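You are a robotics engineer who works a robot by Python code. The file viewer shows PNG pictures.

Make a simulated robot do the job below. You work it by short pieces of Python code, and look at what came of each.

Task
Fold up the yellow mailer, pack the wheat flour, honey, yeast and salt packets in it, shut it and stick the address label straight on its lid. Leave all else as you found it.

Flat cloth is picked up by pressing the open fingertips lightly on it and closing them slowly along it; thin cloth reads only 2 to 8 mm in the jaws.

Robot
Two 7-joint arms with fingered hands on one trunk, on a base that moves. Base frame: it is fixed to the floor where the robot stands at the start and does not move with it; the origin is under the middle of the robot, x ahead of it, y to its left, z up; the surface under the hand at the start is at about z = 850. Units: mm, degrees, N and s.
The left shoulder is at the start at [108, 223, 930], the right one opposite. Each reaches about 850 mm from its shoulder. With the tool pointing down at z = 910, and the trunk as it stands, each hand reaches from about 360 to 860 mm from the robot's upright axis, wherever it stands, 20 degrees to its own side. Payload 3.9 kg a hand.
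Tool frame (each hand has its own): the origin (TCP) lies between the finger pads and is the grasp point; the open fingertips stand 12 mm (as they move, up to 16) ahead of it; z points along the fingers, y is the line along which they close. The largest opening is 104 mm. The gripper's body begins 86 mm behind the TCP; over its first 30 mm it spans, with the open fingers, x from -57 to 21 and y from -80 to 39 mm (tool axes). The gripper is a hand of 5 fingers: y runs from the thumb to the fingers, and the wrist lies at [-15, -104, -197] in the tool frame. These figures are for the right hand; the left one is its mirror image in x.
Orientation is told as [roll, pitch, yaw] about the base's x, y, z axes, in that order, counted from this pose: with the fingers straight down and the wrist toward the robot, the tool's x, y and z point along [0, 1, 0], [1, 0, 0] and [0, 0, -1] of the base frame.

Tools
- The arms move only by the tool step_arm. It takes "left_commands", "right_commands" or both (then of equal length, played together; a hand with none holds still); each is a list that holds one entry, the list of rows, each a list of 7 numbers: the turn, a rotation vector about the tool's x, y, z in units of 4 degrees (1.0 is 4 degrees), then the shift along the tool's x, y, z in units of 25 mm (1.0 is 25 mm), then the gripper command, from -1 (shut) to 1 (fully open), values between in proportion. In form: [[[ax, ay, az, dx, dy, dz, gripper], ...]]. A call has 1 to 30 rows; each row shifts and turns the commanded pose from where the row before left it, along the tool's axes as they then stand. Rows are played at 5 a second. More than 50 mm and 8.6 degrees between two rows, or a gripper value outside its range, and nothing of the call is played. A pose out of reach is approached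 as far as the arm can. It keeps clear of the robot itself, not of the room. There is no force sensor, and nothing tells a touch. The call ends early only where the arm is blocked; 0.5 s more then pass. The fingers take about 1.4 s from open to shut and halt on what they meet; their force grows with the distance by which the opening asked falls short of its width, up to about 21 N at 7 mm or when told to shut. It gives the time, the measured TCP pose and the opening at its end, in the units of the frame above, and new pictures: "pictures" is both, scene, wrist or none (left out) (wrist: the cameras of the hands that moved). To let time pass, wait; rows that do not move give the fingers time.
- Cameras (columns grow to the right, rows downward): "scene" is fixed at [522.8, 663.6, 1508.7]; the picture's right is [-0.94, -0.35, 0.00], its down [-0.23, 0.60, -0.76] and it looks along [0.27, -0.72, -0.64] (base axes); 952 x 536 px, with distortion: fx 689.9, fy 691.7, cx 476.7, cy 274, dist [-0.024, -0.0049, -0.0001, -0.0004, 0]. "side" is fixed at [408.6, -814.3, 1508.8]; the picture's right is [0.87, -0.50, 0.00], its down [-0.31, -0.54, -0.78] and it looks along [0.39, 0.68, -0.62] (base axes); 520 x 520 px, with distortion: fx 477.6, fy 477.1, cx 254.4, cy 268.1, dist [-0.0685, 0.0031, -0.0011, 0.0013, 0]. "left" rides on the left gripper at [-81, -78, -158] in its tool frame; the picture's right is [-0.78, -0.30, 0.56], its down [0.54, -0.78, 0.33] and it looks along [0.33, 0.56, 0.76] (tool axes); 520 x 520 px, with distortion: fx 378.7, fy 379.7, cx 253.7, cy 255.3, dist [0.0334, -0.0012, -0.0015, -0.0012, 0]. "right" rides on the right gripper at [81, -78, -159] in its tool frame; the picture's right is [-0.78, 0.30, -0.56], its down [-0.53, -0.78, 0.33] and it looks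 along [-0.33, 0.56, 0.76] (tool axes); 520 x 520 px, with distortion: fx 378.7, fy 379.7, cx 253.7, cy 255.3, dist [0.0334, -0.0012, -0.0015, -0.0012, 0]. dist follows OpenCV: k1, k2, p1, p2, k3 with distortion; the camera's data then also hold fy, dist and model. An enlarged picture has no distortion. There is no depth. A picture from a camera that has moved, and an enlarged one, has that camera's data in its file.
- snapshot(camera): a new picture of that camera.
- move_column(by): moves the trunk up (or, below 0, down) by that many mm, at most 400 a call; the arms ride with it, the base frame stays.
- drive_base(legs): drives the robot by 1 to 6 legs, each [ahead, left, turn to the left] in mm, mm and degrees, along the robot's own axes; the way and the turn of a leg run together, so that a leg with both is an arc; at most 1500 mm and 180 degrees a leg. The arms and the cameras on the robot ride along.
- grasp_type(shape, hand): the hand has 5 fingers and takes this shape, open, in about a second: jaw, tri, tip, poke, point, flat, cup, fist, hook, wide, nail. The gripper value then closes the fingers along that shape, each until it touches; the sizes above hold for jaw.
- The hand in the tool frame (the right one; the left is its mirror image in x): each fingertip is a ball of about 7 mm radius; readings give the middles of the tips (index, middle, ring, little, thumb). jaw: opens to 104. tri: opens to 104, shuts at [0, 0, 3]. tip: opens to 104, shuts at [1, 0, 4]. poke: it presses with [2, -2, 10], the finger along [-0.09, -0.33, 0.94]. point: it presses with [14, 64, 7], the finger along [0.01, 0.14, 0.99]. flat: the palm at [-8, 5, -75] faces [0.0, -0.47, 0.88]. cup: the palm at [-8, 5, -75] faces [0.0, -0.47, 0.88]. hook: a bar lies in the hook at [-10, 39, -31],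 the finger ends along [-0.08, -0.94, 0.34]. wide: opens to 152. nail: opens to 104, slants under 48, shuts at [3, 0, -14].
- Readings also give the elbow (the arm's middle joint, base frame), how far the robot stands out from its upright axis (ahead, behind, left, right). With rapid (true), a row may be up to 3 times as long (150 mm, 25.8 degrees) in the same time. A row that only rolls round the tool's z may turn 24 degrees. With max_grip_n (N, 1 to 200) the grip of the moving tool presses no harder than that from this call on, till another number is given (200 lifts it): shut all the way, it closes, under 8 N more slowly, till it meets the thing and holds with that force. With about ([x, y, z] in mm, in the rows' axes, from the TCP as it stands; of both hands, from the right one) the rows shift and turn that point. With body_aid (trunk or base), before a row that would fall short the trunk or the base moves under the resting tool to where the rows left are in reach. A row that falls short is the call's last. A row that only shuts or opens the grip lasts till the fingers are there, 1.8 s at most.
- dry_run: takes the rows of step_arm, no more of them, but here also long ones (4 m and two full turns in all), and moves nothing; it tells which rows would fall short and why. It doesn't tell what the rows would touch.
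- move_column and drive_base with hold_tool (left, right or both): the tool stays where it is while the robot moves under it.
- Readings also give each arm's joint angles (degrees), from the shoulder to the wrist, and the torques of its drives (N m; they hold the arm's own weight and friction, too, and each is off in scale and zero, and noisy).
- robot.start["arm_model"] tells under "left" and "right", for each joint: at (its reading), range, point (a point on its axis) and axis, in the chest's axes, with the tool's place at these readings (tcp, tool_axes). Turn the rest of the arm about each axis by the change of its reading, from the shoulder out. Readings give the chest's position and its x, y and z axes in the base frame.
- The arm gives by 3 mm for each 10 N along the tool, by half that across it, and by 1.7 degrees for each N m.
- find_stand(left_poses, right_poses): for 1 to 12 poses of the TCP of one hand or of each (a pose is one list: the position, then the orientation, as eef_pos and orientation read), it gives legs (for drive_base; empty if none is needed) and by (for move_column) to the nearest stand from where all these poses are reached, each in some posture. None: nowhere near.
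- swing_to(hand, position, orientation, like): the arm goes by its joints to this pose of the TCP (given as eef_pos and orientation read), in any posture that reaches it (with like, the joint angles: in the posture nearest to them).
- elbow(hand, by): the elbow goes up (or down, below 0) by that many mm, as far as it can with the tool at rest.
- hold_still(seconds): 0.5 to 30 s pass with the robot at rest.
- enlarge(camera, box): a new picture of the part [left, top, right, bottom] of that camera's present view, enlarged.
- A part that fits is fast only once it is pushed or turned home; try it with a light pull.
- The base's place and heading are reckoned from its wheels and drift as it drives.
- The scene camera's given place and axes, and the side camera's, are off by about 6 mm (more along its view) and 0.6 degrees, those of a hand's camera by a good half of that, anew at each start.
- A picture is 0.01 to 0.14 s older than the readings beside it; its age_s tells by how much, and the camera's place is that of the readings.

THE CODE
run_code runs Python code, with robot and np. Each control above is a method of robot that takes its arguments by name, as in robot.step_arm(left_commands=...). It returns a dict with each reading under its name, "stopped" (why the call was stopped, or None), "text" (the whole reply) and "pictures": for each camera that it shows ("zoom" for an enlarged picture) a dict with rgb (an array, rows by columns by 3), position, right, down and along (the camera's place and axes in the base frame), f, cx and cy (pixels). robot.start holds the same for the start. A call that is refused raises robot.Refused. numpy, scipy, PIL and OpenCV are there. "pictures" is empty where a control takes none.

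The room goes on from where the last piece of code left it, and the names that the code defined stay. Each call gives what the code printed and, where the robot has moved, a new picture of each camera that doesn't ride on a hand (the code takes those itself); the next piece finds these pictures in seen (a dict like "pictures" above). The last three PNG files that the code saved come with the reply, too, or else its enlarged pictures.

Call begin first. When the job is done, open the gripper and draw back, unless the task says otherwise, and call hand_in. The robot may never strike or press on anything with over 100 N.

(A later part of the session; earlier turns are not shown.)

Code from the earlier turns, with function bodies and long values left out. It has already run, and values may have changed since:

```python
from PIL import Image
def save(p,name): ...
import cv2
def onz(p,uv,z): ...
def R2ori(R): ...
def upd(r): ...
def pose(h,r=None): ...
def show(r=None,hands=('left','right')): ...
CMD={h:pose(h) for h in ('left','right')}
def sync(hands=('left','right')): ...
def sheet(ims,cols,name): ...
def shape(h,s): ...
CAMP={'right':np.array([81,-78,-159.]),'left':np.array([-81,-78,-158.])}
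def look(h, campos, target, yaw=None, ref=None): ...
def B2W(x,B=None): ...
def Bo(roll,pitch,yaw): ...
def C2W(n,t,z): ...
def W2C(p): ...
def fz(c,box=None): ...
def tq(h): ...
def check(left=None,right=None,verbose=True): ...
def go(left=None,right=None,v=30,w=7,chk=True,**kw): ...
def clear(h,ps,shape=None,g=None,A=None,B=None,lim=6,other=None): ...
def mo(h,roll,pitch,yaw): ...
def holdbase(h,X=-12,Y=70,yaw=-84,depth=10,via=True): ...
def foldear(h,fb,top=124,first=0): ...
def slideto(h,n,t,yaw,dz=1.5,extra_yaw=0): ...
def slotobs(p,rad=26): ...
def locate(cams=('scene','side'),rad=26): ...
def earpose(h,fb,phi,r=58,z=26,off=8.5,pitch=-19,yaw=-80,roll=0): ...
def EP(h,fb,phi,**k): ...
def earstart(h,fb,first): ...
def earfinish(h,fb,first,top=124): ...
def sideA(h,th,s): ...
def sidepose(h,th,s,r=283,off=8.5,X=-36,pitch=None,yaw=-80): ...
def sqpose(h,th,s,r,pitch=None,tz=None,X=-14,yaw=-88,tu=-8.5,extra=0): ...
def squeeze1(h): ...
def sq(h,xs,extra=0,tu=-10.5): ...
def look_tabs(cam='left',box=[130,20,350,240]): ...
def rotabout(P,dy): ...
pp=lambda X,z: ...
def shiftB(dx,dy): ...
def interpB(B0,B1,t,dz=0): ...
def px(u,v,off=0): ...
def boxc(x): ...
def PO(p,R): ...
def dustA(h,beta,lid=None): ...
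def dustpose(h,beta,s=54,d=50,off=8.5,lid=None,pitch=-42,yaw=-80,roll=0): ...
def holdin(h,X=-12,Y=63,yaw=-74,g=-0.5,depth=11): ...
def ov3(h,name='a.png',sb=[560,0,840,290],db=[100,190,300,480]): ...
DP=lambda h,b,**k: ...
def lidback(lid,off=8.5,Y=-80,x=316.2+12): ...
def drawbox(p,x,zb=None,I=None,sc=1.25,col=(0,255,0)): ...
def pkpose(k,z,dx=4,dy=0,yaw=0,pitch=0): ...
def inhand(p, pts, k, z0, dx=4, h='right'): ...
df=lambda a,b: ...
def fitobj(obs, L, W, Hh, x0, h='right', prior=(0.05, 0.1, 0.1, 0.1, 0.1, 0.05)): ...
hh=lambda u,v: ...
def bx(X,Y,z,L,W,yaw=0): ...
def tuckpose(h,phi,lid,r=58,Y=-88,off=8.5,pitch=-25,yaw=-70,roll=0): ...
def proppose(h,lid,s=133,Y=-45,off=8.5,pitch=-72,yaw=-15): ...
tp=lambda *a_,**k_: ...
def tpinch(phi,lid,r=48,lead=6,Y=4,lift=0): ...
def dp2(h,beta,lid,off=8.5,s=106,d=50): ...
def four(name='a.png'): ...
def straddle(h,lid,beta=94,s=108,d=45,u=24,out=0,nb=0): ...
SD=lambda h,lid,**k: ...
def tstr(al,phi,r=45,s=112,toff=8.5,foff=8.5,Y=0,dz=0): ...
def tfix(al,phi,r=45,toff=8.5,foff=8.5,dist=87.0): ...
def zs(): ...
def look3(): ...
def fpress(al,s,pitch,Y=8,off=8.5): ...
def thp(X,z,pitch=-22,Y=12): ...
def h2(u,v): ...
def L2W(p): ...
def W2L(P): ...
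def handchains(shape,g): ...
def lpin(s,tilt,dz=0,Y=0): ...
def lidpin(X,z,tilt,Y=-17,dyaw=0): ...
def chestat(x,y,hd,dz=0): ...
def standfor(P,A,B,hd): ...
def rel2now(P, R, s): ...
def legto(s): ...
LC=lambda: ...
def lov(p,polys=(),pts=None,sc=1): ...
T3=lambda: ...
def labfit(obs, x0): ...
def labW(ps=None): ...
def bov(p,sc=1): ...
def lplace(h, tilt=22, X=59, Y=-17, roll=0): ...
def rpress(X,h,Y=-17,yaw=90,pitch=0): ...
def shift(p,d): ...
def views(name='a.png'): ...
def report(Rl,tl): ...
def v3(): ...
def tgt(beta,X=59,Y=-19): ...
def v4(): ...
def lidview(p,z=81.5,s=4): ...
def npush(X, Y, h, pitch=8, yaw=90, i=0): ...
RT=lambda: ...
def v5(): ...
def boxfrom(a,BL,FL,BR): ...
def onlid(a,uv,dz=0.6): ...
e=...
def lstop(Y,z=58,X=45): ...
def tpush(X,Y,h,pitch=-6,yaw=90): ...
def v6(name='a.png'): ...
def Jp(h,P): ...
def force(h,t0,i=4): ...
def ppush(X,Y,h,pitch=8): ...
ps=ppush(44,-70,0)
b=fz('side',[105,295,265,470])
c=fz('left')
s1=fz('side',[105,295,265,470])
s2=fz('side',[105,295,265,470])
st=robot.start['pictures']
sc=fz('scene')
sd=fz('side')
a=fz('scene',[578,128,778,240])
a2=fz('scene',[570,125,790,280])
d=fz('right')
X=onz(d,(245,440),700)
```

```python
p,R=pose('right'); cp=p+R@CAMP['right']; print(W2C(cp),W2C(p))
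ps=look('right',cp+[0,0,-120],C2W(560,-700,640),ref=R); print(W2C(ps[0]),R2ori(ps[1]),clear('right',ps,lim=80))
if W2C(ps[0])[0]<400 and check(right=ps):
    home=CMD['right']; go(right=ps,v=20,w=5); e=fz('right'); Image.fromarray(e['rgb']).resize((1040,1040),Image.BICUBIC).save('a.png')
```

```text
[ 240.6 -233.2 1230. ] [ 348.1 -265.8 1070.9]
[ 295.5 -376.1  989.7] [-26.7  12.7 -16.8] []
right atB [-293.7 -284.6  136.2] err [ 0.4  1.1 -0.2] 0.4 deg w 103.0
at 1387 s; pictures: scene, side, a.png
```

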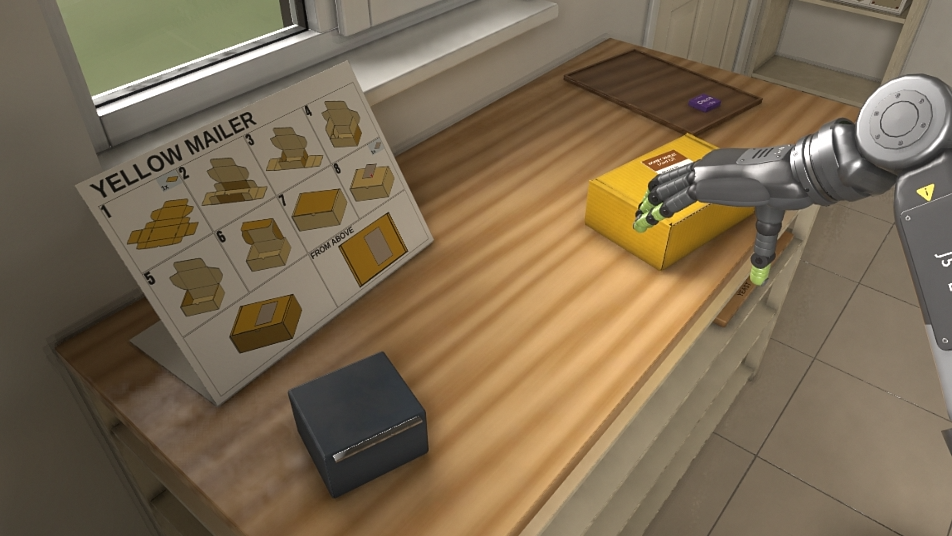

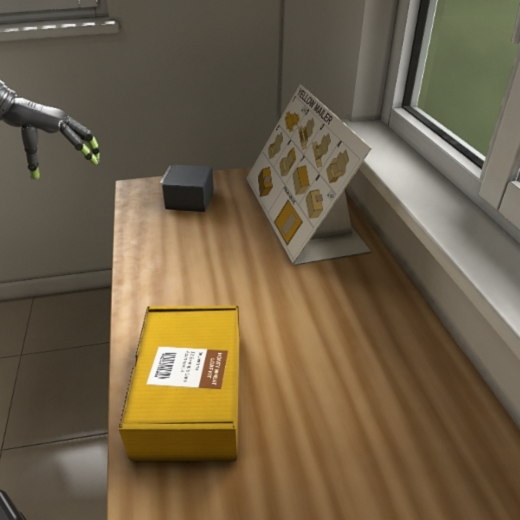

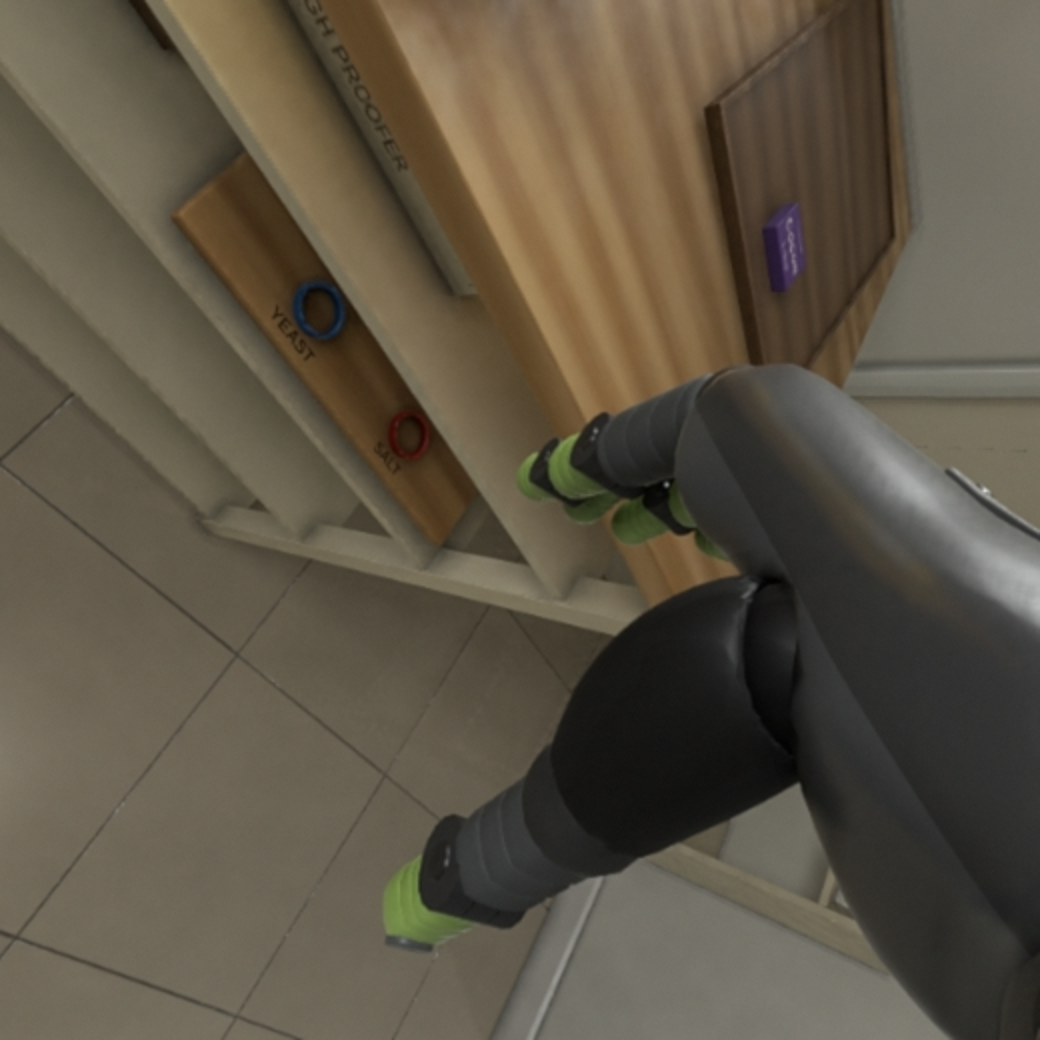

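```python
go(right=home,v=20,w=5)
r=upd(robot.drive_base(legs=[[-90,-120,0]])); sync(); show()
a=fz('scene',[578,128,778,240]); s2=fz('side',[105,295,265,470])
lidview(a,80.5,4).save('a.png'); save(s2,'b.png')
```

```text
right atB [-263.7 -168.7  218.3] err [0.9 0.4 0.1] 0.1 deg w 103.0
t 1390.8 stopped: None base [-258.2, -121.2, -29.3] chest [-257.3, -120.5, 1118.8]
  left [369.2, 10.8, 1103.9] [-0.1, -10.0, -18.1] w 98.8 jaw q [93.7, 78.3, -56.0, 110.0, 70.2, -84.7, 38.4] elb [112.4, 290.1, 1123.2]
  right [111.6, -420.9, 1071.9] [0.0, 0.1, 11.7] w 103.0 jaw q [118.7, 42.9, -90.5, 109.6, 94.0, -65.9, 29.9] elb [-229.6, -629.6, 1216.9]
at 1391 s; pictures: scene, side, a.png, b.png
```

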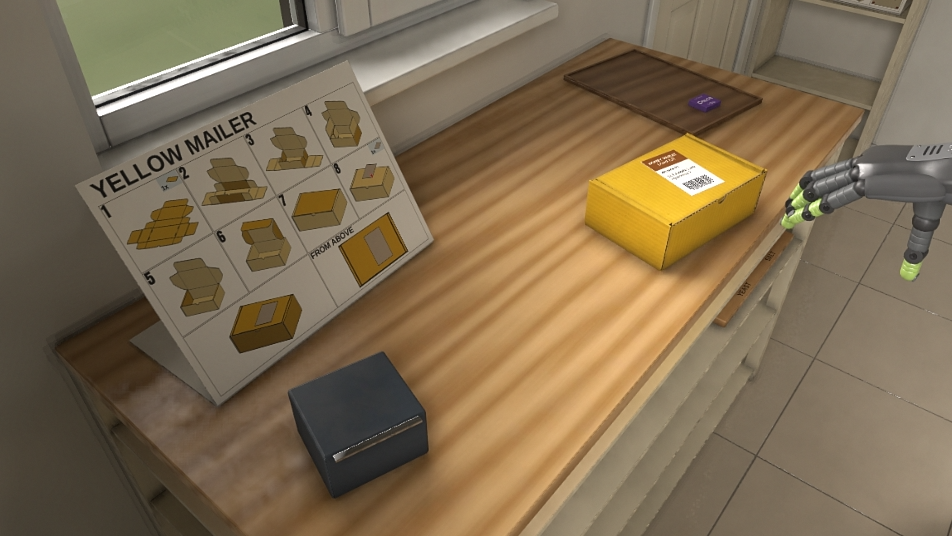

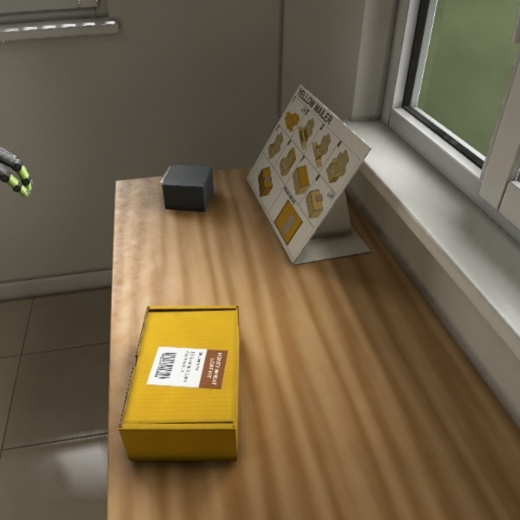

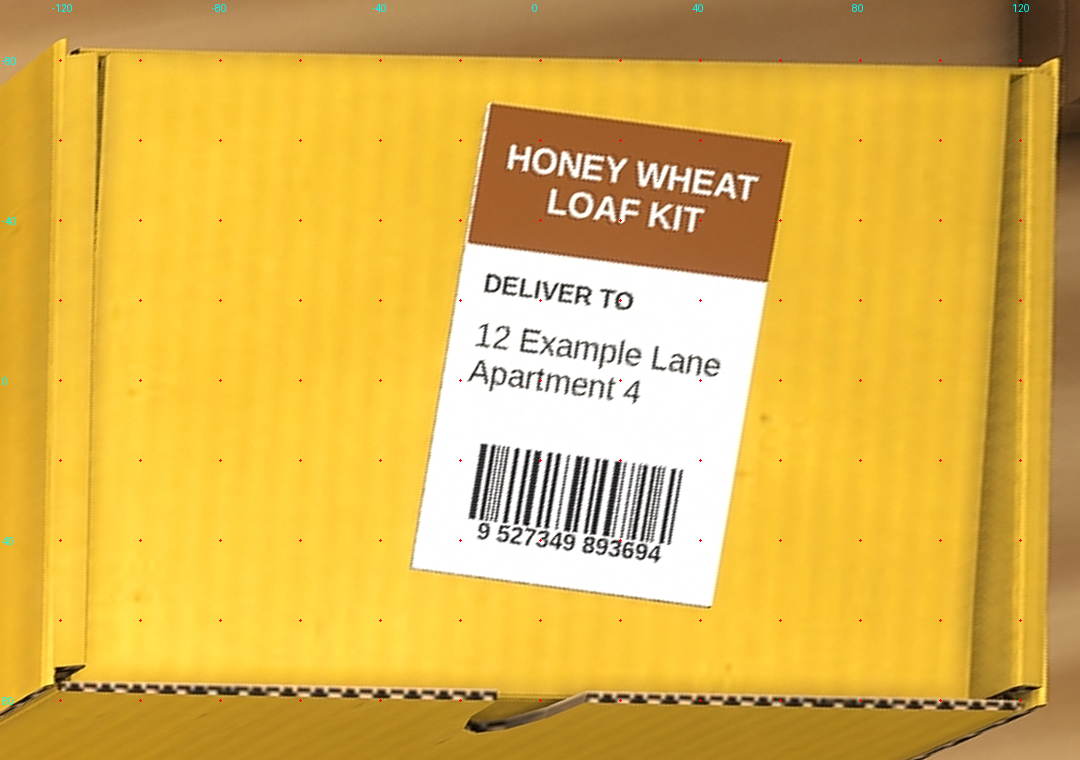

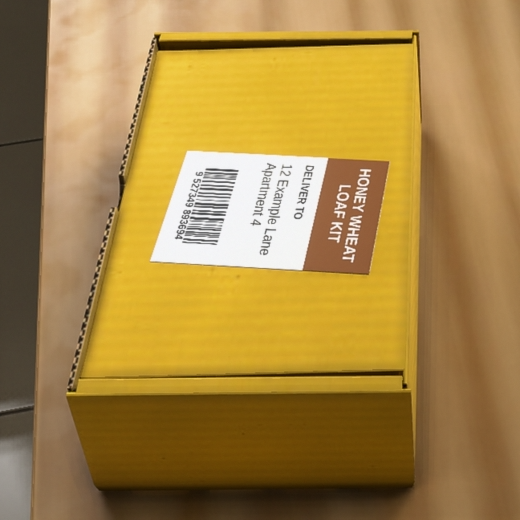

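Request:
hand_in()

```text
Handed in.
```

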